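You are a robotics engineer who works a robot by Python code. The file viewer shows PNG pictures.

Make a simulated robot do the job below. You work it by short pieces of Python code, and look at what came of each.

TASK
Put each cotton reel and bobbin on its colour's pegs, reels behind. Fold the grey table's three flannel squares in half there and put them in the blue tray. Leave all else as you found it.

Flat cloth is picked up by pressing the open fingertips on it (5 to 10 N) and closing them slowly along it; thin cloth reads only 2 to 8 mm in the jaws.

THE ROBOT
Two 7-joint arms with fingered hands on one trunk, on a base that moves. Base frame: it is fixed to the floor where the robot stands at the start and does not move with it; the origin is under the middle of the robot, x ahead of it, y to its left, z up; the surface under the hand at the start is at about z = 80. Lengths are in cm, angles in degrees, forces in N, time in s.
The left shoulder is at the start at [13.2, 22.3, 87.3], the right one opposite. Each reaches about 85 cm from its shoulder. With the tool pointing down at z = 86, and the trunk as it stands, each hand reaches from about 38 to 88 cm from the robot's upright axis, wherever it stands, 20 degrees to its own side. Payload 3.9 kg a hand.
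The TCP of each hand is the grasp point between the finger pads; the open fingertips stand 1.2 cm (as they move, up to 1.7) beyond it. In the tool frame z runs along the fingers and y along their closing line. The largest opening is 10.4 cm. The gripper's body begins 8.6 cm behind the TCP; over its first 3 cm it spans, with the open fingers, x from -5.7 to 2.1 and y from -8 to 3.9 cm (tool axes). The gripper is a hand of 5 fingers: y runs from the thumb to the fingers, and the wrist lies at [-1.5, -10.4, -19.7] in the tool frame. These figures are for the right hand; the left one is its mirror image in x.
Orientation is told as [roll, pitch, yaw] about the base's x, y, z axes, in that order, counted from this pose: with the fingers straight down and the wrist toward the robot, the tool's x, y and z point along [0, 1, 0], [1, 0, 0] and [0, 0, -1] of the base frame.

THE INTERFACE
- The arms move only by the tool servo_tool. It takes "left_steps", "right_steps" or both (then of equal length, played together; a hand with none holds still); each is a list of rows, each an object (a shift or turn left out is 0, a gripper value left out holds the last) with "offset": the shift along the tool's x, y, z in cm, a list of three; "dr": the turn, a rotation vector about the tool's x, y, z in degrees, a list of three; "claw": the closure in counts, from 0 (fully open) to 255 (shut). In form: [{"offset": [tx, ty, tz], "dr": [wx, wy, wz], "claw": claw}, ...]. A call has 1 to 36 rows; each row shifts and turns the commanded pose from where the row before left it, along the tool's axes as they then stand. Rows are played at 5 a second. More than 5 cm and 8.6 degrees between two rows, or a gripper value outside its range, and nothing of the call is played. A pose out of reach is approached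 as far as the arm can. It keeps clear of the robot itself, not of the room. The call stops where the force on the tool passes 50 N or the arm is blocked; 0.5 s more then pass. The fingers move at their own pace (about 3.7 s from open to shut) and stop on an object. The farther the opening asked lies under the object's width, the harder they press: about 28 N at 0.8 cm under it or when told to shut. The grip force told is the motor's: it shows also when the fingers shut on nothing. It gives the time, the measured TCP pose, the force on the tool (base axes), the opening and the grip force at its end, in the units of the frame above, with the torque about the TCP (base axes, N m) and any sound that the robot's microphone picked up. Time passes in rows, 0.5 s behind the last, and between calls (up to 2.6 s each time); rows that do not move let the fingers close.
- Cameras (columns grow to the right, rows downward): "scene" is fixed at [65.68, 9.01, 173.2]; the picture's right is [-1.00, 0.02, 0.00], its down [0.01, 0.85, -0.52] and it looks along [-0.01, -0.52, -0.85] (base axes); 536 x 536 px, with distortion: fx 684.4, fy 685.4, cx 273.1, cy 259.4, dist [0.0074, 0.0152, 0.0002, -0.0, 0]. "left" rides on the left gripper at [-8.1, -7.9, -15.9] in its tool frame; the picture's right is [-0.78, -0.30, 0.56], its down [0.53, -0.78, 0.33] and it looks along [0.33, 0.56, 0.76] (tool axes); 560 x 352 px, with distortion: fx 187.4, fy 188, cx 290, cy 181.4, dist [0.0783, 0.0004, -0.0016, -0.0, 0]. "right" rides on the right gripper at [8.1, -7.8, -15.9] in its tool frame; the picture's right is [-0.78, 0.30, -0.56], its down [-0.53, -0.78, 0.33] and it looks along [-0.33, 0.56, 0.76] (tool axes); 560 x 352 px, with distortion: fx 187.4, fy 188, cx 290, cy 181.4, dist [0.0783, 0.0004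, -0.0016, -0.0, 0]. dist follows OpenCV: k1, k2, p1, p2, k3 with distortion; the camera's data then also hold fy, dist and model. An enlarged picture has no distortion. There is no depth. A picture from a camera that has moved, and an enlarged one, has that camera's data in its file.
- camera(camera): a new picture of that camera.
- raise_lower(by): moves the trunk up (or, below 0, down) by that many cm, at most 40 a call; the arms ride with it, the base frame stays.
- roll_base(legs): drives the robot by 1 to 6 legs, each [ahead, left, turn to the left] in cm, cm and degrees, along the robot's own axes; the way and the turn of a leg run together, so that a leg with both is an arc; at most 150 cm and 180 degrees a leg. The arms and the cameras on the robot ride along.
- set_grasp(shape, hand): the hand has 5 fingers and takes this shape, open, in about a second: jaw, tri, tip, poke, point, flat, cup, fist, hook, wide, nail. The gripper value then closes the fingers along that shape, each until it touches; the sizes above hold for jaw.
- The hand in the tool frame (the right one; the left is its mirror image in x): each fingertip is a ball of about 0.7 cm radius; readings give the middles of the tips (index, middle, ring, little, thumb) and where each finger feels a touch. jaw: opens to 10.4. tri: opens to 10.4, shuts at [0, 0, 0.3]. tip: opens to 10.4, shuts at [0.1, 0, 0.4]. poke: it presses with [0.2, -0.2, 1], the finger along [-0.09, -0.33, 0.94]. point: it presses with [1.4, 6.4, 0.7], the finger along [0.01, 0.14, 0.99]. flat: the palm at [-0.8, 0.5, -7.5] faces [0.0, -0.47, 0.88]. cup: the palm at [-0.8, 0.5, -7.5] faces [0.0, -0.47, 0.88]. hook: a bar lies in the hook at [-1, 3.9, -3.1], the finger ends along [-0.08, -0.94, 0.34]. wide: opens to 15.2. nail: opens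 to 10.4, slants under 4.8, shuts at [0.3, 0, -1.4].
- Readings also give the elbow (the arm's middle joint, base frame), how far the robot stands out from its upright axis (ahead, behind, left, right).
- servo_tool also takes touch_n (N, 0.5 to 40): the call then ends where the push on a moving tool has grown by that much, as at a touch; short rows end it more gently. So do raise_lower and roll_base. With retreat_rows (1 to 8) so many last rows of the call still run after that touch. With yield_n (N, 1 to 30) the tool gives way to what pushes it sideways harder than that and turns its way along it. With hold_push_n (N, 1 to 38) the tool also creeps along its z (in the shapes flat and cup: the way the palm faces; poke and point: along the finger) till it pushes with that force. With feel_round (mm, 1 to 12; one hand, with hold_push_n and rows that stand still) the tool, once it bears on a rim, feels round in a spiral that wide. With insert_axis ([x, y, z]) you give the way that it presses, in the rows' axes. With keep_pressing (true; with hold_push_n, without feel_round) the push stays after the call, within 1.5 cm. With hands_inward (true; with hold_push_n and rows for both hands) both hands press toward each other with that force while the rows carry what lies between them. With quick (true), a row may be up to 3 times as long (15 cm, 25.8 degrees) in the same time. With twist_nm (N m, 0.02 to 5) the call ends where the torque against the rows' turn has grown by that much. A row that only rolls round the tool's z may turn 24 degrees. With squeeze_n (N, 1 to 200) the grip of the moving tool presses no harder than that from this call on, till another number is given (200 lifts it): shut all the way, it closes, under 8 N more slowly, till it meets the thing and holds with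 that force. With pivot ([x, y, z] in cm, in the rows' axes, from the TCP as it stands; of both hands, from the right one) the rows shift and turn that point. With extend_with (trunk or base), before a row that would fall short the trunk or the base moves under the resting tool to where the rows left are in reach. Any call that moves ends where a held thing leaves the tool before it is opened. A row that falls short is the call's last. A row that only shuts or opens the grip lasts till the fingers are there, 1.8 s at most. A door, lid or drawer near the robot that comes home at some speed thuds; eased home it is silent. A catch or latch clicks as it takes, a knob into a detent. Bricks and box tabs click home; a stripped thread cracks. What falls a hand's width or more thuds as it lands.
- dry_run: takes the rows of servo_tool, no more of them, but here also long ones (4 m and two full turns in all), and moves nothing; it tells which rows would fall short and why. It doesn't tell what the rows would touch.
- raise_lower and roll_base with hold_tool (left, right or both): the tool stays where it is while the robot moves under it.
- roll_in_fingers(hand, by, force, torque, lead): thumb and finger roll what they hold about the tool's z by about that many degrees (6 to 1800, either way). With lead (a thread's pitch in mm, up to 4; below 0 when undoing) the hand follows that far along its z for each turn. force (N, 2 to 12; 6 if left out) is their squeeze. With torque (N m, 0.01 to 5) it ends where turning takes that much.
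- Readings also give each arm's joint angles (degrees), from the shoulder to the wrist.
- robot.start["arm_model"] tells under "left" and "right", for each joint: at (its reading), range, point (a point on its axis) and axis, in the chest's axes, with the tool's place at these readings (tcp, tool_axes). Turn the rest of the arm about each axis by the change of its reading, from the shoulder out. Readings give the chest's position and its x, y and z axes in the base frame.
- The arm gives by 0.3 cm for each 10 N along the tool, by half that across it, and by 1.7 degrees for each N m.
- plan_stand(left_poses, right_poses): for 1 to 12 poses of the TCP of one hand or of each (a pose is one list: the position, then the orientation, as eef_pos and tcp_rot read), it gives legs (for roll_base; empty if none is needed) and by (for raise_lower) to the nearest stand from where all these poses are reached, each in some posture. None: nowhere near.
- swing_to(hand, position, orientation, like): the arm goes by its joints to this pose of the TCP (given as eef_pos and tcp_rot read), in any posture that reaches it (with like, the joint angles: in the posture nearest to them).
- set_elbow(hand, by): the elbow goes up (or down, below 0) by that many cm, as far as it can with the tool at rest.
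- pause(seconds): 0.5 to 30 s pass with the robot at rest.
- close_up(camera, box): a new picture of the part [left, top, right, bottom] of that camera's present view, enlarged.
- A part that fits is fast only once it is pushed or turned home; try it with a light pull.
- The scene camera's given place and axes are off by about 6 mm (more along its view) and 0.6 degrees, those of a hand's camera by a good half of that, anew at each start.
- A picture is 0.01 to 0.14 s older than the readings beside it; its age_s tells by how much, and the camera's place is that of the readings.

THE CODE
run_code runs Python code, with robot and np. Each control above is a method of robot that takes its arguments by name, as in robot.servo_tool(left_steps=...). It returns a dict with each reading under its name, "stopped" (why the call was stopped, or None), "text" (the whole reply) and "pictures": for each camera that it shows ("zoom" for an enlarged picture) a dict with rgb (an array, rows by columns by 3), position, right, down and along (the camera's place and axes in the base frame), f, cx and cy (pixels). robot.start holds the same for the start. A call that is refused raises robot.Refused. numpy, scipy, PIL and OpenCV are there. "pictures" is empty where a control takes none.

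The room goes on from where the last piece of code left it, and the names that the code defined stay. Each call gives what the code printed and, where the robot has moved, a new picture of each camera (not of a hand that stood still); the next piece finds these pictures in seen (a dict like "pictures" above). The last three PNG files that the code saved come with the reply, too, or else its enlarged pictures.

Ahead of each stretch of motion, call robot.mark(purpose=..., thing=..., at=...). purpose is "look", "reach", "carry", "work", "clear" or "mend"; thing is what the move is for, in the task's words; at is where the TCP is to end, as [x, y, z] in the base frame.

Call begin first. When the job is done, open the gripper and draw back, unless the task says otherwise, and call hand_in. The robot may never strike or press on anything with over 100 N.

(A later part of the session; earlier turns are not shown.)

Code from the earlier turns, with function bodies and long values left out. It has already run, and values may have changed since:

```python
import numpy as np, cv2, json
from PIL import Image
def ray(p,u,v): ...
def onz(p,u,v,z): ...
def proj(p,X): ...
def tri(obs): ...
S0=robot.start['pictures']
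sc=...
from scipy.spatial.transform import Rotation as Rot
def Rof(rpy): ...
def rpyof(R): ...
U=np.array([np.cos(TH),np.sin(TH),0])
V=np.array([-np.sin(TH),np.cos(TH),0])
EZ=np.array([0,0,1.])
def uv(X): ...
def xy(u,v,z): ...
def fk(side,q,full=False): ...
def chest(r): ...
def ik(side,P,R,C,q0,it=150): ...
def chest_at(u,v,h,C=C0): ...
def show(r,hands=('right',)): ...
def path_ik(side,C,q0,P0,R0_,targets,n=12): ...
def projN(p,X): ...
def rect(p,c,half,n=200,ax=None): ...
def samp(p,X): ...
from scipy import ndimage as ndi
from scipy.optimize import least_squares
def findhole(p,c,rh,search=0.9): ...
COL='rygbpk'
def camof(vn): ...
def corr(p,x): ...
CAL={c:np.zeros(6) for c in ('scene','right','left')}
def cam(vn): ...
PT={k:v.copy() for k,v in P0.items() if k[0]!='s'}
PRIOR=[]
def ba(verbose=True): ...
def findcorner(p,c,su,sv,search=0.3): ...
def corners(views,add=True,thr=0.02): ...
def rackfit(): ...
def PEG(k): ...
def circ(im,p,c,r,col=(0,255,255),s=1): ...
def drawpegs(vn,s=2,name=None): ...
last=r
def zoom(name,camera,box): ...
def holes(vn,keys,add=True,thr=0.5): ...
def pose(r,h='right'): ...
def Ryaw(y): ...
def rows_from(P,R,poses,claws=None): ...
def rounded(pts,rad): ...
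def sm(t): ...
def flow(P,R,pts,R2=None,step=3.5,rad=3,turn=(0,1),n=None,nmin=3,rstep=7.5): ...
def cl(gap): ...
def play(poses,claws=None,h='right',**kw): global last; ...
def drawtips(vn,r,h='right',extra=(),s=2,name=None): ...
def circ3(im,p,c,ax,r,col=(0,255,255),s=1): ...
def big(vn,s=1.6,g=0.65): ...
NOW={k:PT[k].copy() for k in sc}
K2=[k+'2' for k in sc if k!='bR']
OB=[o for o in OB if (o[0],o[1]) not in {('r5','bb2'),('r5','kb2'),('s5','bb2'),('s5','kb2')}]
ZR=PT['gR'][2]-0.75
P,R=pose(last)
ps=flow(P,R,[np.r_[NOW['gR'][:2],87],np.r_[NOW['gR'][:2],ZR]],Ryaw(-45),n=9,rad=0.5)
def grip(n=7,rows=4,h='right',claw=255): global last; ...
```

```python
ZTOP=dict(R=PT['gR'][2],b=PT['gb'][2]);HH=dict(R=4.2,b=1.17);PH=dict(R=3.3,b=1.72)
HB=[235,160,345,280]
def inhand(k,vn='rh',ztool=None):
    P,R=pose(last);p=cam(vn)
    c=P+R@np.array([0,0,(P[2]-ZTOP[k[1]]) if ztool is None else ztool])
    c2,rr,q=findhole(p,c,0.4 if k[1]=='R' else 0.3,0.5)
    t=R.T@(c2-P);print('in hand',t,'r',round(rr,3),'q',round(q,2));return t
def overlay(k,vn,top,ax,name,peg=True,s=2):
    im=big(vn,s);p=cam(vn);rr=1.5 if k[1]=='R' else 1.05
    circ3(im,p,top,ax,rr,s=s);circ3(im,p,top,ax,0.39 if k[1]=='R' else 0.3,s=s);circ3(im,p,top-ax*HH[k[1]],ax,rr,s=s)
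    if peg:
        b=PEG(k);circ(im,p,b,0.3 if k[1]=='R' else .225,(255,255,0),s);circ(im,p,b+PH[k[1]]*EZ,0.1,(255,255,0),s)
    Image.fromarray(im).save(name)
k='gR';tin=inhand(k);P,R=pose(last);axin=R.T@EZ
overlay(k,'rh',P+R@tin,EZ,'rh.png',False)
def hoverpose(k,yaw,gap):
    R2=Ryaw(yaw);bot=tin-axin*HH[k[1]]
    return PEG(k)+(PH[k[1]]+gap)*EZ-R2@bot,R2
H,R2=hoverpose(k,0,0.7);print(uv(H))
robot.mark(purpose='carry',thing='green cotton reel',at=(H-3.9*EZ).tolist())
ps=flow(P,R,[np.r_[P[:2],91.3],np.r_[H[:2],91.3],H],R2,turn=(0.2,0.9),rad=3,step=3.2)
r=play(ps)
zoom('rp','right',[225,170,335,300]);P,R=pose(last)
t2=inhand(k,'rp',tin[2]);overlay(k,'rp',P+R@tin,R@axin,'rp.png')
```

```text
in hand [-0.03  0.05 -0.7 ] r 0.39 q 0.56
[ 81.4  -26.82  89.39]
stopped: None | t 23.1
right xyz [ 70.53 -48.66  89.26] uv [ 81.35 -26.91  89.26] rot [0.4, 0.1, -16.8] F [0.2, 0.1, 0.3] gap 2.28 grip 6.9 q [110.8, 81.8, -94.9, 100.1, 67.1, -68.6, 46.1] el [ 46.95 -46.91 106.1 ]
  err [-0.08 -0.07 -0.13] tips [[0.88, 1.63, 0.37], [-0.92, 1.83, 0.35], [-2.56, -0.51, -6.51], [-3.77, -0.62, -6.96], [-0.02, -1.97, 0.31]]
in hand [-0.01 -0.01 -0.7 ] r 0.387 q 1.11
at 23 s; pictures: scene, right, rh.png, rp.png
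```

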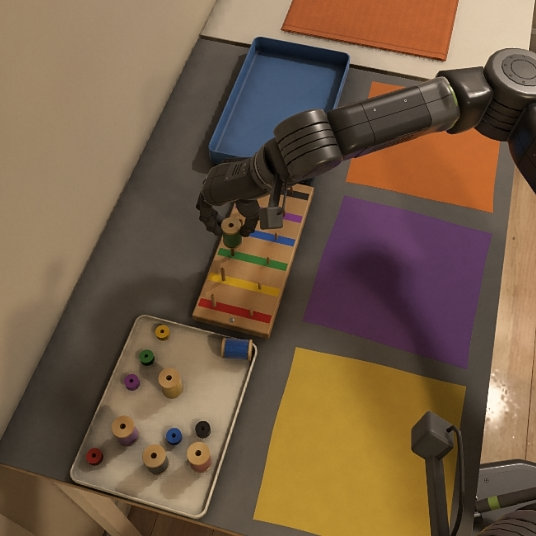

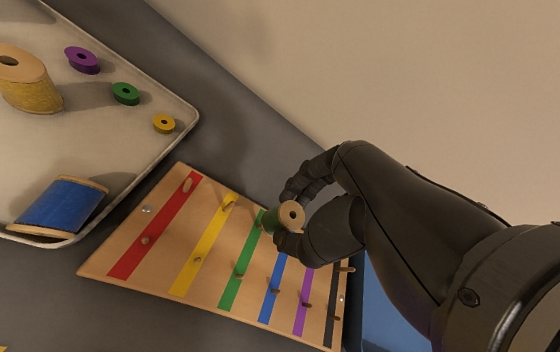

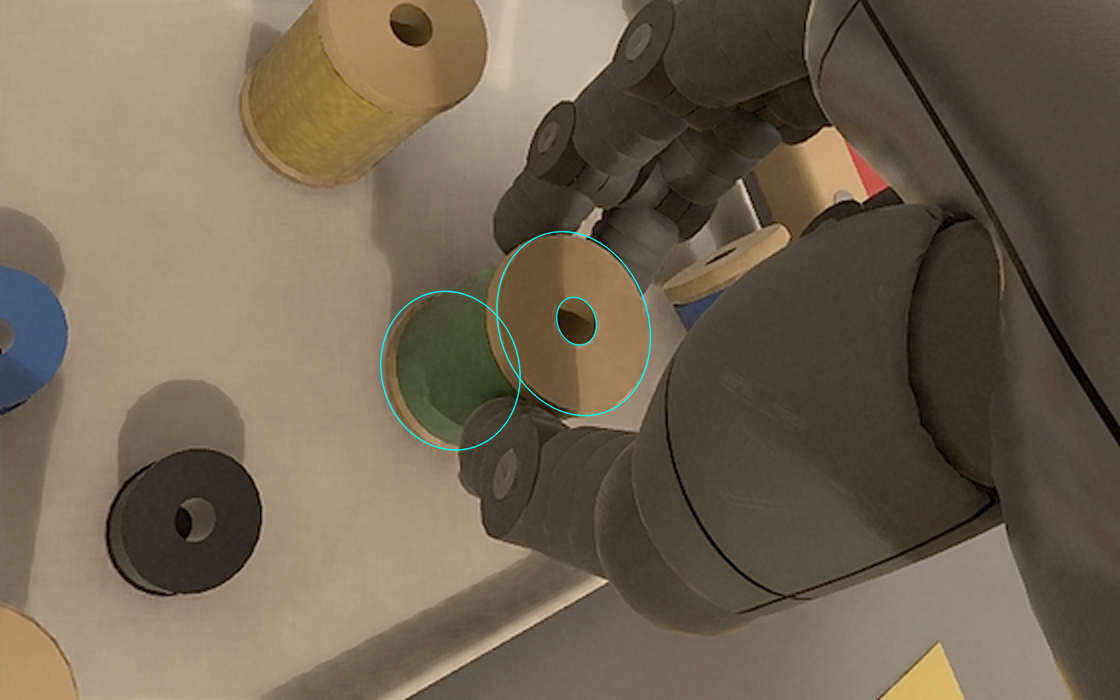

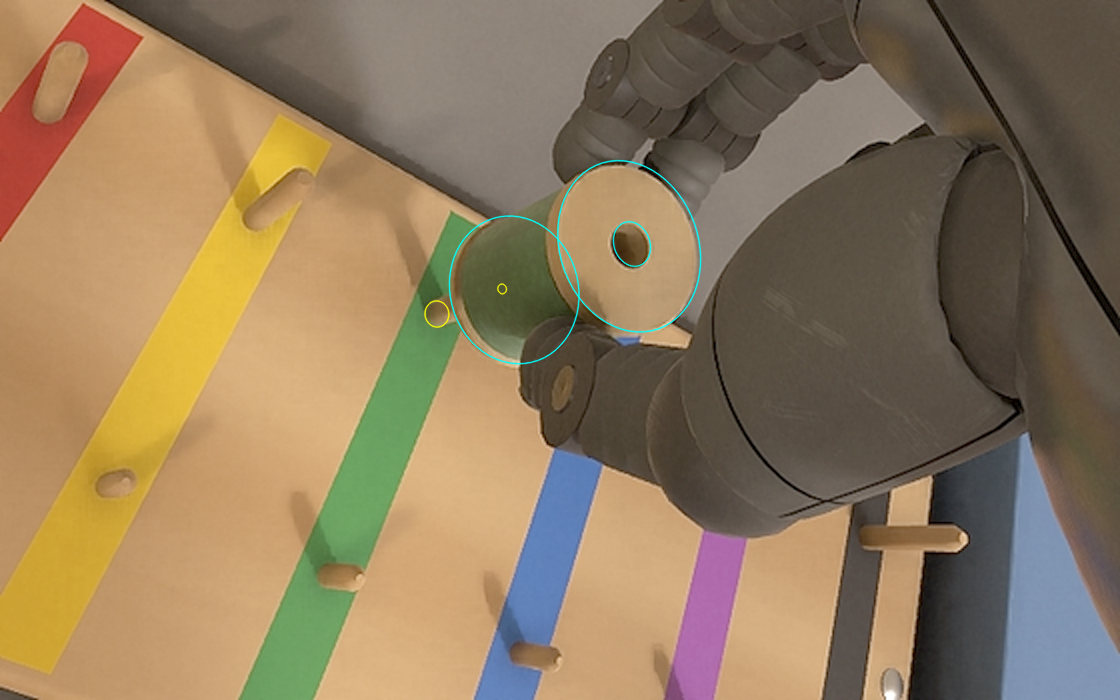

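```python
def arcfit(p,c,ax,r,angs,w=0.18,free_r=False,it=3):
    # circle's edge in its own plane; angles counted from the direction to the camera
    ax=ax/np.linalg.norm(ax)
    for i in range(it):
        a=p['position']-c;a-=ax*(a@ax);a/=np.linalg.norm(a);b=np.cross(ax,a)
        t=np.radians(angs);D=np.cos(t)[:,None]*a+np.sin(t)[:,None]*b
        rs=r+np.linspace(-w,w,49)
        pr=samp(p,c+D[:,None,:]*rs[None,:,None])
        g=np.linalg.norm(ndi.gaussian_filter1d(pr,2,axis=1,order=1),axis=2)*np.exp(-0.5*((rs-r)/(0.7*w))**2)
        j=g.argmax(1);re=rs[j]-r
        A=np.c_[np.cos(t),np.sin(t),np.ones(len(t))*free_r]
        so=least_squares(lambda x:np.r_[A@x-re,0.01*x],[0,0,0],loss='cauchy',f_scale=0.015)
        c=c+so.x[0]*a+so.x[1]*b;r+=so.x[2];w*=0.7
    return c,r,np.mean(np.abs(A@so.x-re)<0.03)
for k in ('yR','pR','kR'):
    for vn in ('r5','s5'):
        c,r_,q=arcfit(cam(vn),NOW[k],EZ,1.48,np.arange(90,270,5),free_r=True)
        out=[arcfit(cam(vn),NOW[k]-h*EZ,EZ,1.47,np.arange(-80,81,5))[0]-NOW[k] for h in (4.0,4.1)]
        print(k,vn,c-NOW[k],round(r_,3),round(q,2),out)
for k in ('gb','pb','rb'):
    for vn in ('r5','s5'):
        c,r_,q=arcfit(cam(vn),NOW[k],EZ,1.03,np.arange(90,270,5),free_r=True)
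        out=[arcfit(cam(vn),NOW[k]-h*EZ,EZ,r_,np.arange(-80,81,5))[0]-NOW[k] for h in (1.1,1.2)]
        print(k,vn,c-NOW[k],round(r_,3),round(q,2),out)
zoom('sp','scene',[187,195,277,285]);zoom('rk6','right',[90,150,370,352])
P,R=pose(last)
overlay('gR','sp',P+R@t2,R@axin,'sp.png')
corners(['rk6'])
```

```text
yR r5 [-0.    0.01  0.  ] 1.479 1.0 [array([ 0.  ,  0.05, -4.  ]), array([ 0.02,  0.01, -4.1 ])]
yR s5 [-0.01  0.05  0.  ] 1.496 1.0 [array([ 0.01,  0.01, -4.  ]), array([-0.02,  0.02, -4.1 ])]
pR r5 [-0.03  0.01  0.  ] 1.487 0.97 [array([-0.04, -0.02, -4.  ]), array([-0.01, -0.04, -4.1 ])]
pR s5 [-0.01  0.03  0.  ] 1.479 0.97 [array([-0.02,  0.06, -4.  ]), array([ 0.  ,  0.03, -4.1 ])]
kR r5 [-0.01 -0.02  0.  ] 1.474 1.0 [array([ 0.06, -0.05, -4.  ]), array([ 0.09, -0.02, -4.1 ])]
kR s5 [0.03 0.01 0.  ] 1.458 0.97 [array([ 0.07, -0.11, -4.  ]), array([ 0.09, -0.13, -4.1 ])]
gb r5 [ 0.02 -0.02  0.  ] 1.034 1.0 [array([ 0.  ,  0.02, -1.1 ]), array([ 0.03, -0.05, -1.2 ])]
gb s5 [-0.01 -0.01  0.  ] 1.022 1.0 [array([-0.02,  0.02, -1.1 ]), array([-0.01, -0.02, -1.2 ])]
pb r5 [ 0.03 -0.02  0.  ] 1.021 1.0 [array([-0.01,  0.01, -1.1 ]), array([ 0.03, -0.03, -1.2 ])]
pb s5 [-0.  0.  0.] 1.028 1.0 [array([-0.02,  0.02, -1.1 ]), array([ 0.  , -0.02, -1.2 ])]
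rb r5 [ 0.01 -0.01  0.  ] 1.032 1.0 [array([-0.01, -0.01, -1.1 ]), array([ 0.04, -0.02, -1.2 ])]
rb s5 [-0.    0.02  0.  ] 1.037 1.0 [array([-0.01,  0.01, -1.1 ]), array([ 0.02, -0.02, -1.2 ])]
at 23 s; pictures: sp.png, cor.png
```

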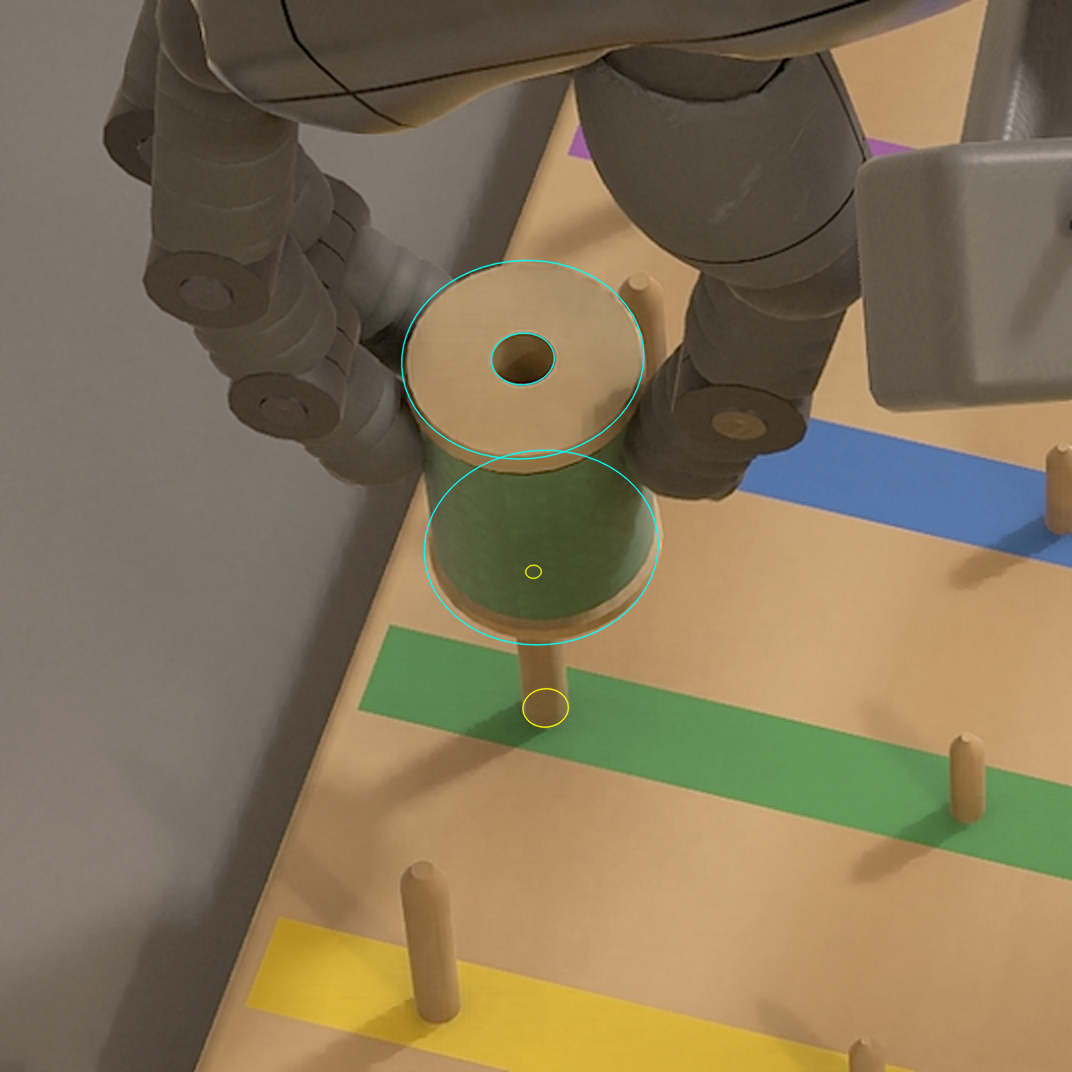

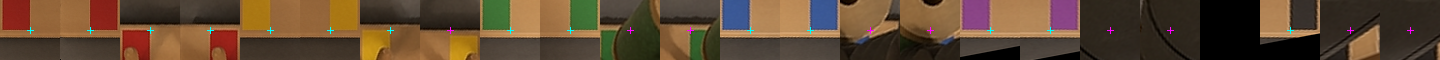

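```python
HH=dict(R=4.1,b=1.15);RR=dict(R=1.475,b=1.03)
def rackoff(vn):
    p=cam(vn);d=[]
    for n,c in PT.items():
        if n[0]!='s':continue
        px=proj(p,c);H,W=p['rgb'].shape[:2]
        if not(15<px[0]<W-15 and 15<px[1]<H-15): continue
        c2,q=findcorner(p,c,int(n[2:4]),int(n[4:6]))
        if q<0.02: d.append(c2-c)
    d=np.array(d);print('rack off',len(d),np.median(d,0) if len(d) else None);return np.median(d,0) if len(d)>=3 else np.zeros(3)
def measure(k,scene=True):
    global tin,axin
    P,R=pose(last);T=k[1]
    zoom('rp','right',[225,170,335,300]);zoom('rk','right',[90,150,370,352])
    top=P+R@inhand(k,'rp',tin[2]);ax=R@axin
    bot,_,q=arcfit(cam('rp'),top-ax*HH[T],ax,RR[T],np.arange(-85,86,4));print('bottom(hand)-peg',uv(bot-PEG(k)),q,'top-peg',uv(top-PEG(k)))
    if scene:
        c=proj(corr(S0['scene'],CAL['scene']),bot);zoom('sp','scene',[c[0]-45,c[1]-50,c[0]+45,c[1]+40])
        b2,_,q2=arcfit(cam('sp'),top-ax*HH[T],ax,RR[T],np.arange(-85,86,4));t2,rr,q3=findhole(cam('sp'),top,0.4 if T=='R' else .3,0.4)
        print('bottom(scene)-peg',uv(b2-PEG(k)),q2,'top(scene)-peg',uv(t2-PEG(k)),round(q3,2))
    off=rackoff('rk')
    return top,bot,off
top,bot,off=measure('gR')
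```

```text
in hand [-0.01 -0.01 -0.7 ] r 0.387 q 1.11
bottom(hand)-peg [-0.08 -0.12  3.97] 0.8372093023255814 top-peg [-0.08 -0.09  8.07]
bottom(scene)-peg [-0.18 -0.07  3.97] 0.9302325581395349 top(scene)-peg [-0.09 -0.09  8.07] 1.12
rack off 13 [ 0.02 -0.01  0.  ]
at 23 s; pictures: 075_zoom.png, 076_zoom.png, 077_zoom.png
```

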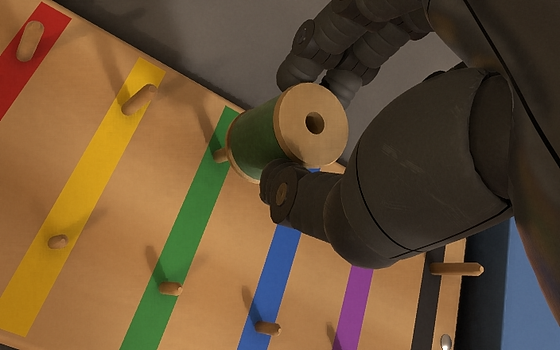

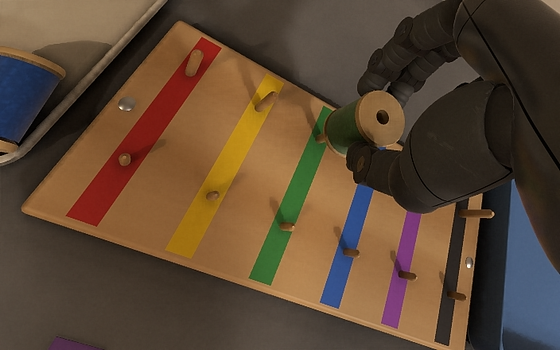

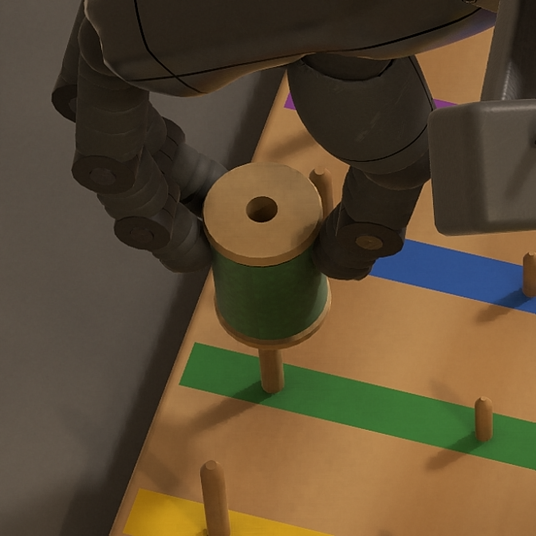

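```python
def insert(k,d,above,rest=0.06,tn=4):
    # d: where the lower end is against the peg's axis; above: its height over the board
    P,R=pose(last);P1=P-np.r_[d[:2],0];T=k[1]
    zs=[above-0.3]
    while zs[-1]>rest+1e-6: zs.append(max(rest,zs[-1]-(0.3 if zs[-1]>PH[T]-0.5 else 0.5)))
    ps=[(P1+(z-above)*EZ,R) for z in zs]
    return play(ps,touch_n=tn)
r=insert('gR',xy(-0.13,-0.09,0),3.97)
P,R=pose(last);zoom('rp','right',[225,170,335,300]);t3=inhand('gR','rp',tin[2]);print(uv(P+R@t3-PEG('gR')))
overlay('gR','rp',P+R@t3,R@axin,'rp.png')
```

```text
stopped: None | t 25.4
right xyz [ 70.68 -48.59  85.41] uv [ 81.48 -26.8   85.41] rot [0.4, 0.2, -16.3] F [-0.4, 0.0, 0.2] gap 2.24 grip 7.4 q [106.3, 82.0, -96.6, 100.3, 64.5, -62.9, 48.3] el [ 46.95 -46.91 105.5 ]
  err [-0.    0.02  0.06] tips [[0.88, 1.63, 0.37], [-0.92, 1.83, 0.35], [-2.46, -0.32, -6.56], [-3.77, -0.62, -6.96], [0.08, -2.0, 0.33]]
in hand [ 0.03 -0.04 -0.7 ] r 0.387 q 1.24
[0.01 0.06 4.22]
at 25 s; pictures: scene, right, rp.png
```

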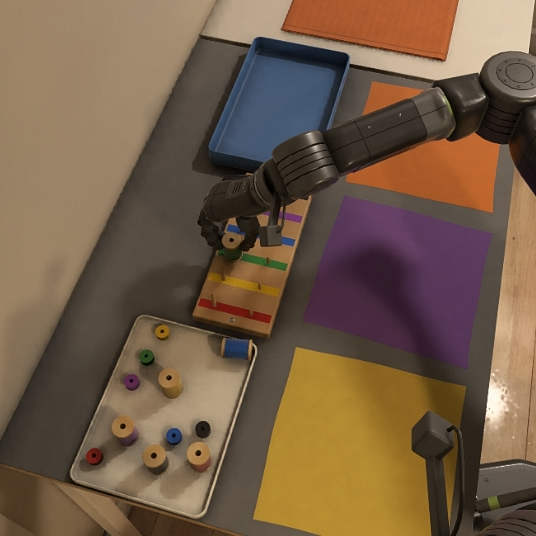

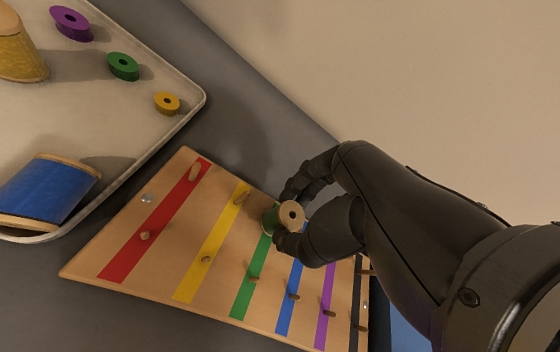

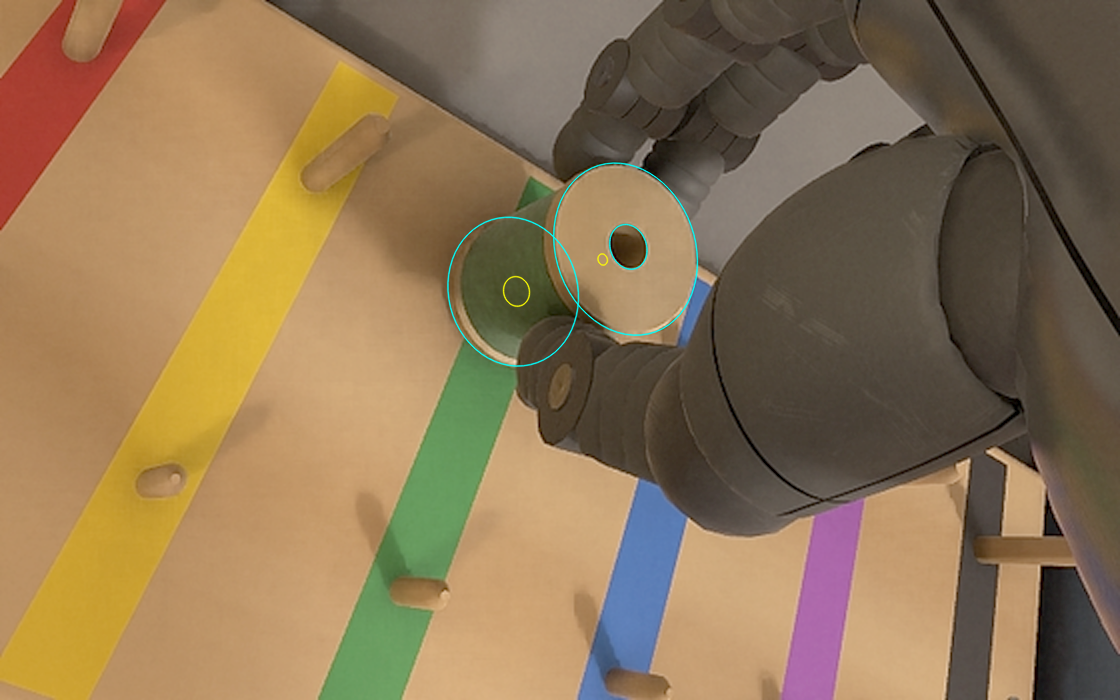

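```python
Ph,Rh=np.array([70.53,-48.66,89.26]),Rof([0.4,0.1,-16.8]);P,R=pose(last)
def totool(p,P,R):
    q=dict(p);q.update(position=R.T@(p['position']-P),right=R.T@p['right'],down=R.T@p['down'],along=R.T@p['along']);return q
a=totool(cam('rp'),P,R);b=totool(cam('sp'),Ph,Rh)
for n,x,y in [('iPIP',(683,10),(207,293)),('iDIP',(608,73),(284,408)),('tIP',(563,385),(738,425))]:
    print(n,tri([(a,x[0]/2,x[1]/2),(b,y[0]/2,y[1]/2)]))
o,d=ray(b,150/2,145/2);print('mPIP',[o+d*(x-o[0])/d[0] for x in (0,-0.4,-0.8)])
def handcaps(yf,yt):
    # yf: finger tips' y, yt: thumb's y (positive)
    e=(2.96-yf)
    I=[[0.85,yf,0.4],[0.85,yf+0.6+0.17*e,-1.1],[0.95,yf+0.95+0.35*e,-3.6],[0.6,2.3,-8]]
    Mi=[[-0.9,yf+0.05,0.38],[-1.0,yf+0.9+0.17*e,-1.0],[-1.2,yf+1.7+0.35*e,-3.5],[-1.4,2.5,-8]]
    T=[[0.03,-yt,0.35],[0.0,-yt-0.85,-1.4],[-0.1,-yt*0.5-2.0,-4.3],[-0.6,-3,-8]]
    caps=[]
    for F,rs in ((I,(0.72,0.82,0.9)),(Mi,(0.72,0.82,0.9)),(T,(0.8,1.0,1.9))):
        for a,b,r in zip(F,F[1:],rs): caps.append((np.array(a),np.array(b),r))
    for a,b in [([-2.9,2.4,-8],[-2.8,2.2,-3.9]),([-2.8,2.2,-3.9],[-2.6,-0.2,-4.0]),([-4.8,2.2,-8.5],[-4.5,2.0,-4.6]),([-4.5,2,-4.6],[-4.0,-0.3,-4.6])]: caps.append((np.array(a),np.array(b),0.9))
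    S=np.concatenate([a+np.linspace(0,1,6)[:,None]*(b-a) for a,b,r in caps]);Rr=np.concatenate([np.full(6,r) for a,b,r in caps])
    return S,Rr
im=big('sp',2);S,Rs=handcaps(1.7,1.97)
for X,r_ in zip(S,Rs):
    c=(proj(b,X)+.5)*2;cv2.circle(im,(int(c[0]),int(c[1])),int(r_*b['f']/((X-b['position'])@b['along'])*2),(0,255,255),1)
Image.fromarray(im).save('sp.png')
im=big('rp',2)
for X,r_ in zip(S,Rs):
    c=(proj(a,X)+.5)*2;cv2.circle(im,(int(c[0]),int(c[1])),int(r_*a['f']/((X-a['position'])@a['along'])*2),(0,255,255),1)
Image.fromarray(im).save('rp.png')
zoom('rb','right',[0,130,130,260]);Image.fromarray(big('rb',2)).save('rb.png')
```

```text
iPIP (array([ 1.11,  3.53, -2.82]), [0.39, 0.39])
iDIP (array([ 1.56,  2.44, -1.54]), [0.33, 0.33])
tIP (array([ 1.97, -3.68, -4.28]), [0.29, 0.29])
mPIP [array([ 0.  ,  4.48, -4.69]), array([-0.4 ,  4.67, -4.1 ]), array([-0.8 ,  4.86, -3.52])]
at 25 s; pictures: sp.png, rp.png, rb.png
```

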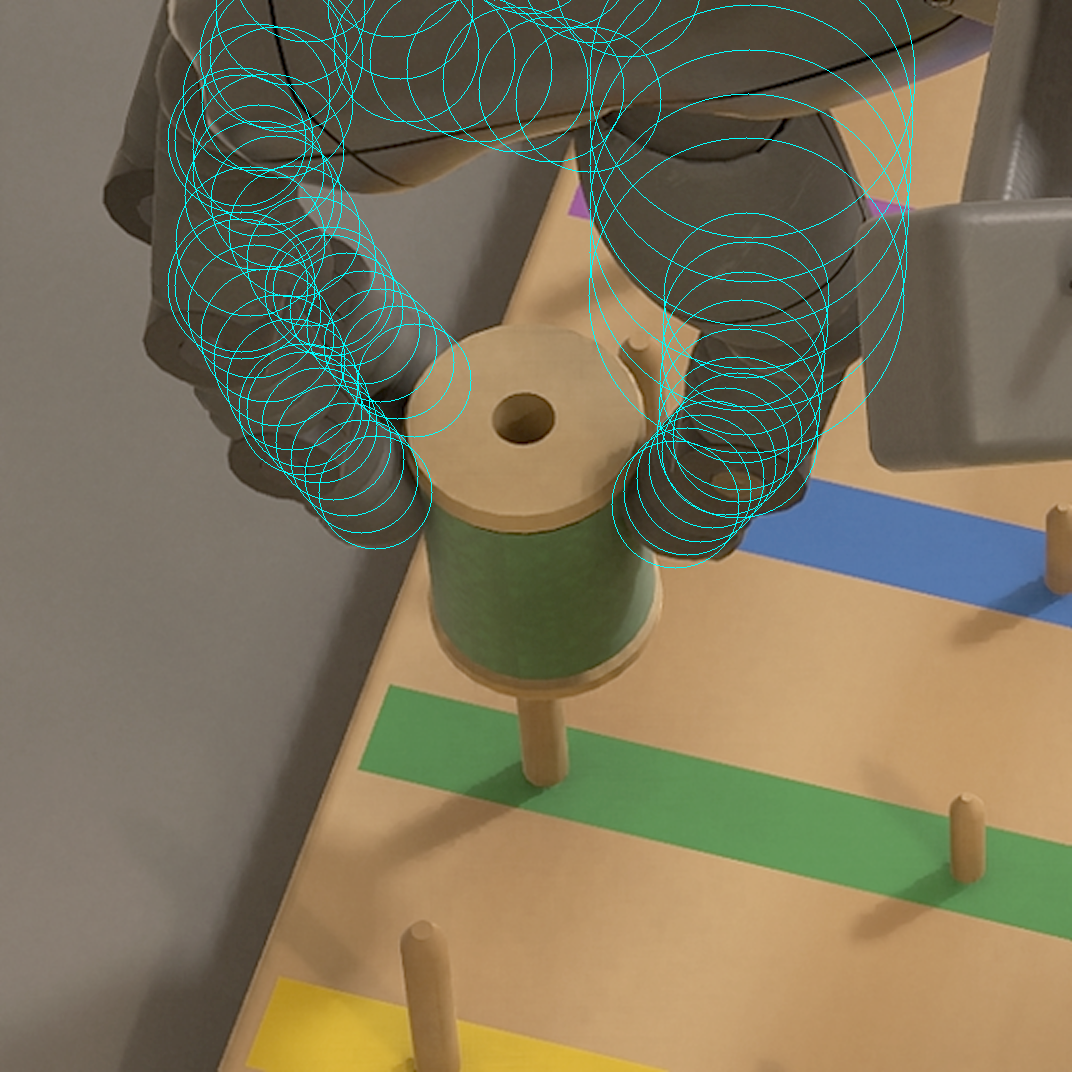

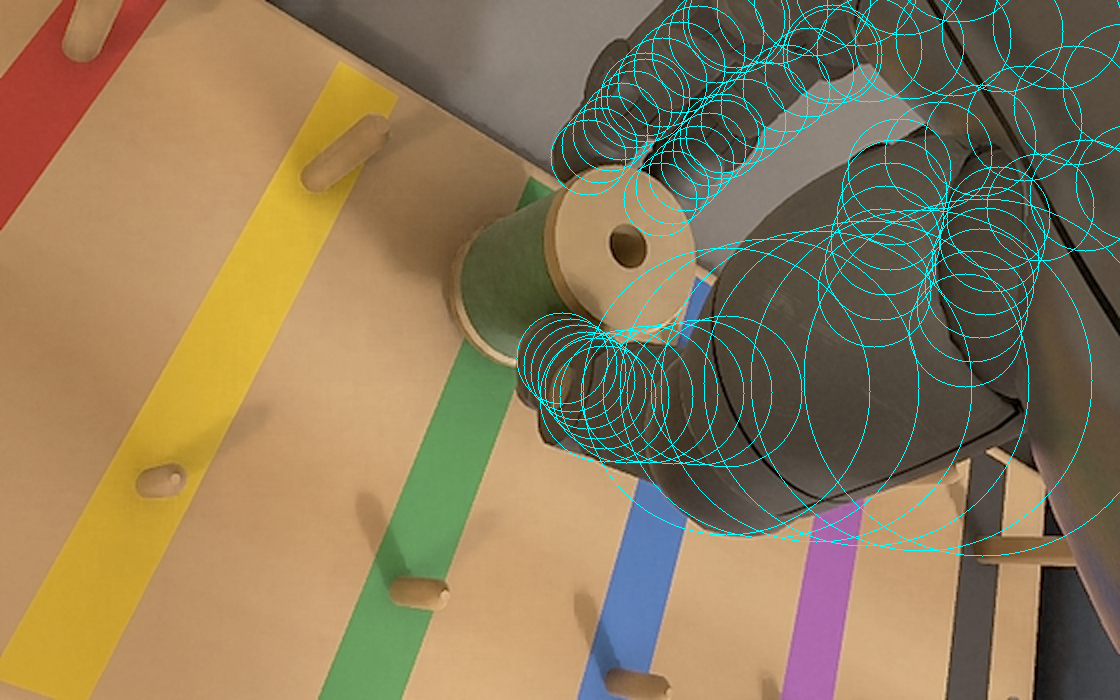

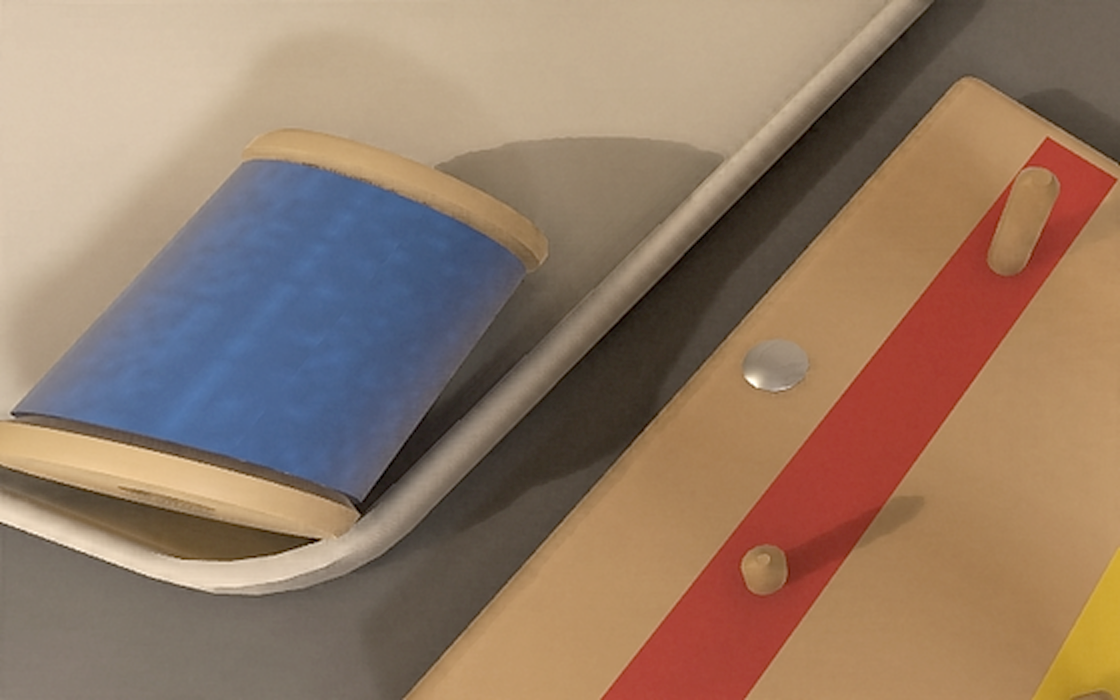

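```python
def handcaps(yf,yt):
    e=yf-1.7
    I=[[0.85,yf,0.4],[0.85,2.85+0.55*e,-1.1],[0.95,3.55+0.3*e,-3.6],[0.6,2.3,-8]]
    Mi=[[-0.9,yf+0.05,0.38],[-1.0,3.4+0.6*e,-1.1],[-1.2,4.9+0.3*e,-3.4],[-1.4,2.5,-8]]
    T=[[0.03,-yt,0.35],[0.0,-3.05-0.7*(yt-2),-1.3],[-0.1,-3.3-0.4*(yt-2),-4.3],[-0.6,-3,-8]]
    caps=[]
    for F,rs in ((I,(0.72,0.82,0.9)),(Mi,(0.72,0.82,0.9)),(T,(0.8,1.0,1.5))):
        for a,b,r in zip(F,F[1:],rs): caps.append((np.array(a),np.array(b),r))
    for a,b,r in [([-2.9,2.4,-8],[-2.8,2.2,-3.7],.9),([-2.8,2.2,-3.7],[-2.6,-0.2,-3.9],.9),([-4.8,2.2,-8.5],[-4.5,2.0,-4.4],.9),([-4.5,2,-4.4],[-4.0,-0.3,-4.5],.9),
                  ([-4,1.5,-8.5],[-3.5,-4,-13],1.9),([-1.5,-4,-12],[-1.5,-10.4,-19.7],4.2),([8.6,-8.5,-17],[8.8,-8.9,-17.6],2.6),([-0.4,-3,-6],[-0.6,-3,-8],1.9)]: caps.append((np.array(a,float),np.array(b,float),r))
    S=np.concatenate([a+np.linspace(0,1,6)[:,None]*(b-a) for a,b,r in caps]);Rr=np.concatenate([np.full(6,r) for a,b,r in caps])
    return S,Rr
ZF=80.53;ZBD=rackfit()[0][0][2]
PG={c+t:PEG(c+t) for c in COL for t in 'Rb'}
def cyl(X,c,r,zt): 
    d=np.linalg.norm(X[:,:2]-c[:2],axis=1)-r;h=X[:,2]-zt
    return np.where((d>0)&(h>0),np.hypot(d,h),np.maximum(d,h))
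def box(X,u0,u1,v0,v1,zt):
    u=X@U;v=X@V;d=np.stack([np.maximum(u0-u,u-u1),np.maximum(v0-v,v-v1),X[:,2]-zt],1)
    return np.where((d>0).any(1),np.linalg.norm(np.maximum(d,0),axis=1),d.max(1))
def clear(P,R,yf,yt,intray,onpeg,skip=None,det=False):
    S,Rs=handcaps(yf,yt);X=P+S@R.T;o={}
    for k in intray:
        if k!=skip: o[k]=cyl(X,NOW[k],RR[k[1]],ZTOP[k[1]])
    for k,c in PG.items():
        if k==skip: continue
        o['peg'+k]=cyl(X,c,0.3,ZBD+PH[k[1]])
        if k in onpeg: o['on'+k]=cyl(X,c,RR[k[1]]+0.08,ZBD+HH[k[1]])
    o['rimB']=box(X,91.9,92.45,-13.5,12,81.3);o['rimF']=box(X,73.3,73.85,-13.5,12,81.3);o['rimR']=box(X,73.3,92.4,-13.5,-12.95,81.3);o['rimL']=box(X,73.3,92.4,11.5,12.05,81.3)
    o['blue']=box(X,72,91.8,-74,-43.9,84.3)
    o['rack']=box(X,72.2,84.4,-43.6,-15,ZBD)+0.5;o['floor']=X[:,2]-ZF+0.6
    m={n:(d-Rs).min() for n,d in o.items()};n=min(m,key=m.get)
    return (m[n],n) if not det else sorted([(round(v,2),n) for n,v in m.items()])[:4]
zoom('sb','scene',[192,305,282,395])
ax=U*np.cos(np.radians(8))+V*np.sin(np.radians(8));cen=xy(76.1,-11.4,ZF+1.475)
def fitlying(cen,ax,views):
    for it,w in enumerate((0.3,0.2,0.12,0.1)):
        data=[]
        for vn in views:
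            p=cam(vn);d=p['position']-cen;d-=ax*(d@ax);d/=np.linalg.norm(d);b=np.cross(ax,d)
            t=np.linspace(-w,w,41)
            for sg in (1,-1):   # the blue thread's ends and sides
                for a in np.radians(np.arange(-60,61,10)):
                    n=np.cos(a)*d+np.sin(a)*b;X=cen+sg*ax*2.05+1.475*n
                    if (p['position']-X)@(sg*ax)>0.5: continue
                    pr=samp(p,(X+t[:,None]*sg*ax)[None])[0];g=np.linalg.norm(ndi.gaussian_filter1d(pr,1.5,axis=0,order=1),axis=1)
                    data.append((p,X+t[g.argmax()]*sg*ax,sg,'end'))
        return data
im=big('rb',2);im2=big('sb',2)
e1,res=tri([(cam('rb'),170/2,497/2),(cam('stt'),711/1.6,432/1.6)]);print(uv(e1),res)
e1=onz(cam('rb'),170/2,497/2,ZF+1.475);print(uv(e1),uv(onz(cam('stt'),711/1.6,432/1.6,ZF+1.475)))
for i_,vn in ((im,'rb'),(im2,'sb')):
    for sg in (1,-1): circ3(i_,cam(vn),cen+sg*2.05*ax,ax,1.475,s=2)
    Image.fromarray(i_).save(vn+'.png')
```

```text
[ 74.06 -11.87  81.88] [0.04, 0.04]
[ 74.1  -11.91  82.  ] [ 74.   -11.83  82.  ]
at 25 s; pictures: rb.png, sb.png
```

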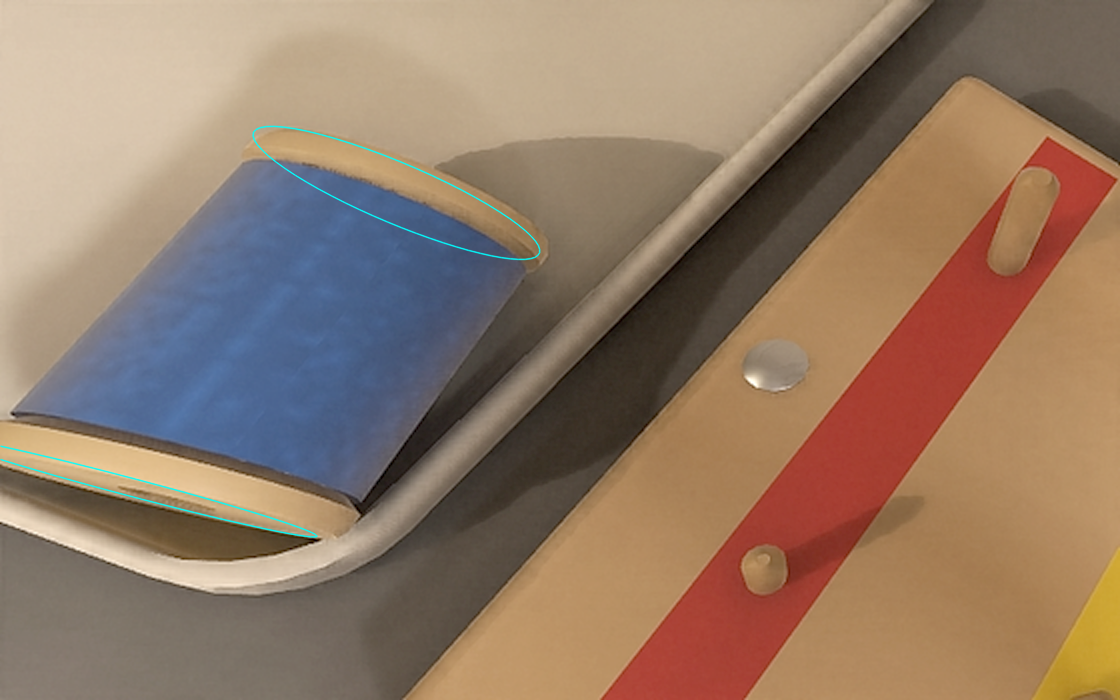

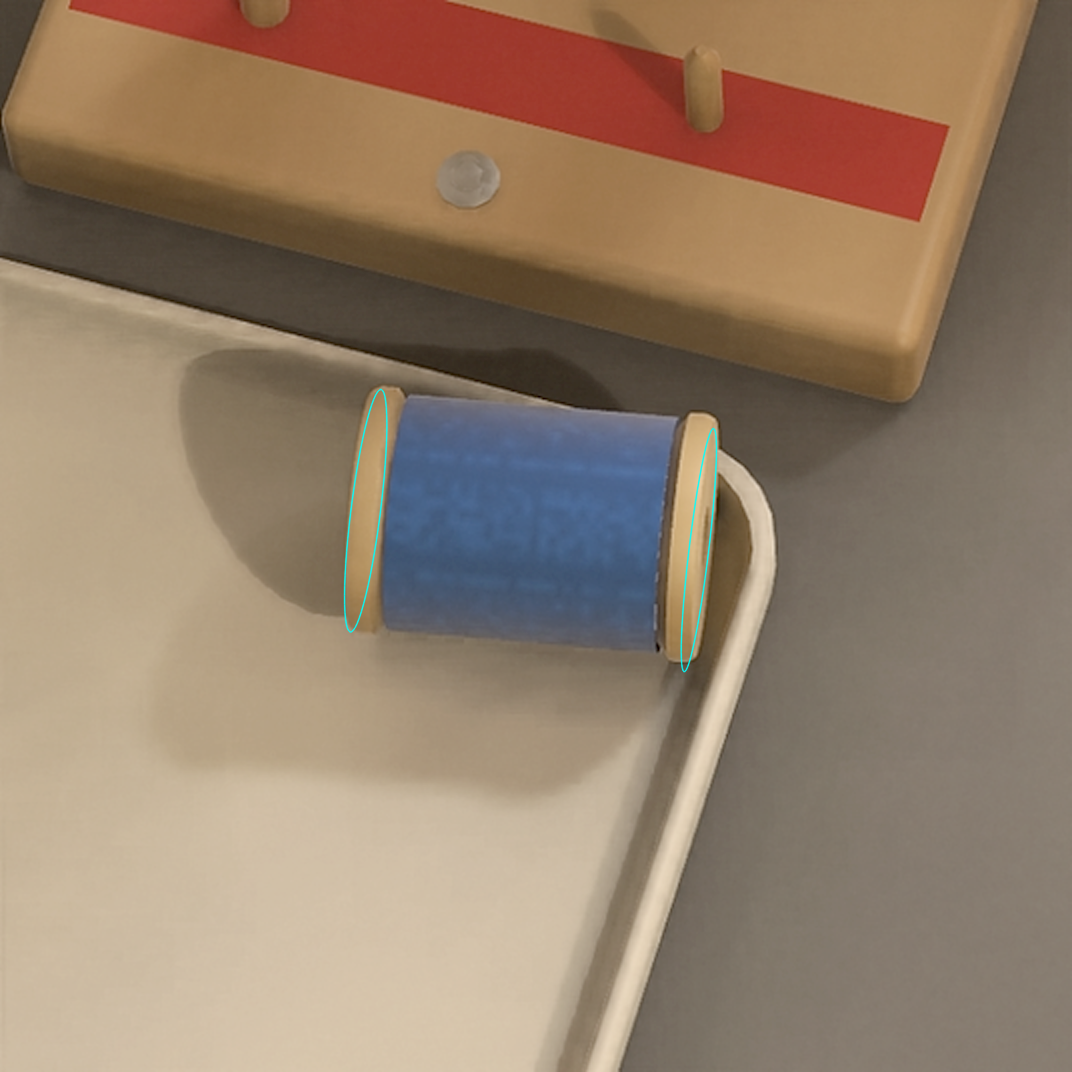

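```python
intray=[k for k in sc if k not in('gR','bR')];onpeg=['gR']
cen=xy(76.1,-11.5,82.0);axl=U*np.cos(np.radians(10))+V*np.sin(np.radians(10))
def lean(R,b): return R@Rot.from_rotvec([0,np.radians(b),0]).as_matrix()
C=chest(last);qn=last['right_joint angles']
for al in (40,45,50):
    Rp=lean(Ryaw(100),-al)
    for dz in (0.1,0.25):
        tcp=cen-0.25*axl+dz*EZ-Rp@np.array([0,0,0.37])
        q,e,el=ik('right',tcp,Rp,C,qn)
        print(al,dz,uv(Rp[:,2]),uv(tcp),clear(tcp,Rp,2.7,2.85,intray,onpeg,det=True),q.round(0),round(e,2),uv(el))
    up=Rp.T@(-axl);cin=Rp.T@(cen-tcp)
    for yaw in (0,15,30,45):
        Rq=lean(Ryaw(yaw),90-al)
        assert np.allclose(Rq@up,EZ,atol=0.01)
        for lift in (0.1,1.0):
            t=PG['bR']+(2.05+lift)*EZ-Rq@cin
            q,e,el=ik('right',t+3*EZ,Rq,C,qn)
            print('    ',yaw,lift,clear(t,Rq,2.5,2.7,intray,onpeg,'bR',det=True)[:3],q.round(0),round(e,2),uv(el))
```

```text
40 0.1 [ 0.63  0.11 -0.77] [ 75.62 -11.58  82.38] [(np.float64(0.12), 'rimF'), (np.float64(0.35), 'rack'), (np.float64(0.37), 'rimR'), (np.float64(0.8), 'pegrb')] [ 102.   81. -104.  112.   94.  -27.  -65.] 0.02 [ 47.26 -46.81 104.62]
40 0.25 [ 0.63  0.11 -0.77] [ 75.62 -11.58  82.53] [(np.float64(0.21), 'rimF'), (np.float64(0.44), 'rack'), (np.float64(0.48), 'rimR'), (np.float64(0.8), 'pegrb')] [ 102.   81. -104.  112.   94.  -27.  -65.] 0.02 [ 47.24 -46.83 104.64]
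     0 0.1 [(np.float64(-0.68), 'pegpR'), (np.float64(0.25), 'pegkR'), (np.float64(1.49), 'rack')] [ 104.   93. -105.   78.  146.  -41.   -4.] 0.01 [ 41.19 -50.25 104.35]
     0 1.0 [(np.float64(-0.15), 'pegpR'), (np.float64(1.03), 'pegkR'), (np.float64(2.39), 'rack')] [ 105.   94. -104.   78.  143.  -41.   -2.] 0.0 [ 41.06 -50.31 104.38]
     15 0.1 [(np.float64(0.03), 'pegpR'), (np.float64(1.49), 'rack'), (np.float64(1.79), 'pegkR')] [  98.   84. -100.   60.  156.  -60.  -21.] 0.0 [ 45.88 -47.75 104.34]
     15 1.0 [(np.float64(0.3), 'pegpR'), (np.float64(2.13), 'ongR'), (np.float64(2.14), 'pegkR')] [ 99.  84. -99.  61. 154. -61. -20.] 0.01 [ 45.74 -47.84 104.47]
     30 0.1 [(np.float64(0.73), 'pegpR'), (np.float64(1.47), 'ongR'), (np.float64(1.49), 'rack')] [ 93.  70. -95.  35. 158. -84. -33.] 0.0 [ 51.82 -42.8  103.21]
     30 1.0 [(np.float64(1.38), 'pegpR'), (np.float64(1.47), 'ongR'), (np.float64(2.39), 'rack')] [ 94.  71. -95.  36. 156. -84. -32.] 0.03 [ 51.65 -42.99 103.53]
     45 0.1 [(np.float64(0.08), 'pegpR'), (np.float64(0.83), 'ongR'), (np.float64(1.49), 'rack')] [  92.   58.  -90.   14.  151. -103.  -43.] 1.82 [ 57.36 -34.79 102.07]
     45 1.0 [(np.float64(0.78), 'pegpR'), (np.float64(0.83), 'ongR'), (np.float64(2.16), 'peggR')] [  93.   58.  -89.   14.  150. -104.  -42.] 1.77 [ 57.4  -34.8  102.55]
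45 0.1 [ 0.7   0.12 -0.71] [ 75.6  -11.59  82.36] [(np.float64(0.06), 'rimF'), (np.float64(0.33), 'rack'), (np.float64(0.37), 'rimR'), (np.float64(0.8), 'pegrb')] [ 102.   83. -107.  114.   86.  -21.  -62.] 0.01 [ 46.58 -47.29 104.57]
45 0.25 [ 0.7   0.12 -0.71] [ 75.6  -11.59  82.51] [(np.float64(0.18), 'rimF'), (np.float64(0.44), 'rack'), (np.float64(0.47), 'rimR'), (np.float64(0.8), 'pegrb')] [ 102.   83. -107.  114.   87.  -21.  -62.] 0.01 [ 46.55 -47.31 104.58]
     0 0.1 [(np.float64(-0.59), 'pegpR'), (np.float64(0.94), 'pegkR'), (np.float64(1.54), 'rack')] [ 104.   94. -102.   80.  135.  -41.    2.] 0.0 [ 41.09 -50.29 104.43]
     0 1.0 [(np.float64(0.25), 'pegpR'), (np.float64(1.66), 'pegkR'), (np.float64(2.44), 'rack')] [ 105.   94. -101.   80.  133.  -42.    4.] 0.0 [ 40.99 -50.34 104.46]
     15 0.1 [(np.float64(0.03), 'pegpR'), (np.float64(1.54), 'rack'), (np.float64(2.08), 'ongR')] [100.  85. -99.  64. 148. -58. -18.] 0.0 [ 45.33 -48.1  104.56]
     15 1.0 [(np.float64(0.58), 'pegpR'), (np.float64(2.08), 'ongR'), (np.float64(2.22), 'pegkR')] [101.  85. -98.  64. 147. -59. -16.] 0.0 [ 45.23 -48.16 104.66]
     30 0.1 [(np.float64(1.04), 'pegpR'), (np.float64(1.42), 'ongR'), (np.float64(1.54), 'rack')] [ 96.  73. -95.  42. 152. -79. -32.] 0.0 [ 50.65 -44.   103.9 ]
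     30 1.0 [(np.float64(1.42), 'ongR'), (np.float64(1.52), 'pegpR'), (np.float64(2.44), 'rack')] [ 97.  74. -95.  43. 151. -79. -31.] 0.0 [ 50.56 -44.09 104.16]
     45 0.1 [(np.float64(0.32), 'pegpR'), (np.float64(0.78), 'ongR'), (np.float64(1.54), 'rack')] [  94.   58.  -92.   14.  149. -101.  -46.] 0.94 [ 57.51 -34.59 102.62]
     45 1.0 [(np.float64(0.78), 'ongR'), (np.float64(0.97), 'pegpR'), (np.float64(2.1), 'peggR')] [  95.   58.  -91.   14.  147. -102.  -45.] 0.9 [ 57.54 -34.6  103.1 ]
50 0.1 [ 0.75  0.13 -0.64] [ 75.57 -11.59  82.34] [(np.float64(0.01), 'rimF'), (np.float64(0.31), 'rack'), (np.float64(0.36), 'rimR'), (np.float64(0.78), 'floor')] [ 104.   84. -111.  116.   74.  -16.  -54.] 0.01 [ 46.02 -47.66 104.52]
50 0.25 [ 0.75  0.13 -0.64] [ 75.57 -11.59  82.49] [(np.float64(0.12), 'rimF'), (np.float64(0.42), 'rack'), (np.float64(0.47), 'rimR'), (np.float64(0.8), 'pegrb')] [ 104.   84. -111.  117.   74.  -16.  -54.] 0.01 [ 45.98 -47.68 104.52]
     0 0.1 [(np.float64(-0.24), 'pegpR'), (np.float64(1.6), 'rack'), (np.float64(1.63), 'pegkR')] [ 104.   94. -100.   82.  125.  -41.    9.] 0.0 [ 41.11 -50.29 104.51]
     0 1.0 [(np.float64(0.65), 'pegpR'), (np.float64(1.9), 'pegkR'), (np.float64(2.46), 'pegbb')] [105.  94. -99.  83. 123. -43.  10.] 0.0 [ 41.05 -50.31 104.54]
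     15 0.1 [(np.float64(0.19), 'pegpR'), (np.float64(1.6), 'rack'), (np.float64(2.03), 'ongR')] [101.  86. -98.  67. 140. -56. -14.] 0.0 [ 44.86 -48.38 104.71]
     15 1.0 [(np.float64(0.91), 'pegpR'), (np.float64(2.03), 'ongR'), (np.float64(2.43), 'pegkR')] [102.  86. -97.  68. 139. -57. -13.] 0.0 [ 44.79 -48.42 104.8 ]
     30 0.1 [(np.float64(1.28), 'pegpR'), (np.float64(1.37), 'ongR'), (np.float64(1.6), 'rack')] [ 98.  76. -95.  49. 146. -75. -30.] 0.0 [ 49.62 -44.95 104.4 ]
     30 1.0 [(np.float64(1.37), 'ongR'), (np.float64(1.71), 'pegpR'), (np.float64(2.5), 'rack')] [ 99.  76. -95.  49. 145. -75. -29.] 0.0 [ 49.56 -45.   104.61]
     45 0.1 [(np.float64(0.54), 'pegpR'), (np.float64(0.74), 'ongR'), (np.float64(1.6), 'rack')] [  96.   56.  -93.   12.  146. -101.  -49.] 0.02 [ 56.66 -36.29 103.38]
     45 1.0 [(np.float64(0.74), 'ongR'), (np.float64(1.13), 'pegpR'), (np.float64(2.04), 'peggR')] [  97.   57.  -92.   14.  145. -101.  -47.] 0.03 [ 56.44 -36.7  103.85]
at 25 s; pictures: none, as the robot has not moved
```

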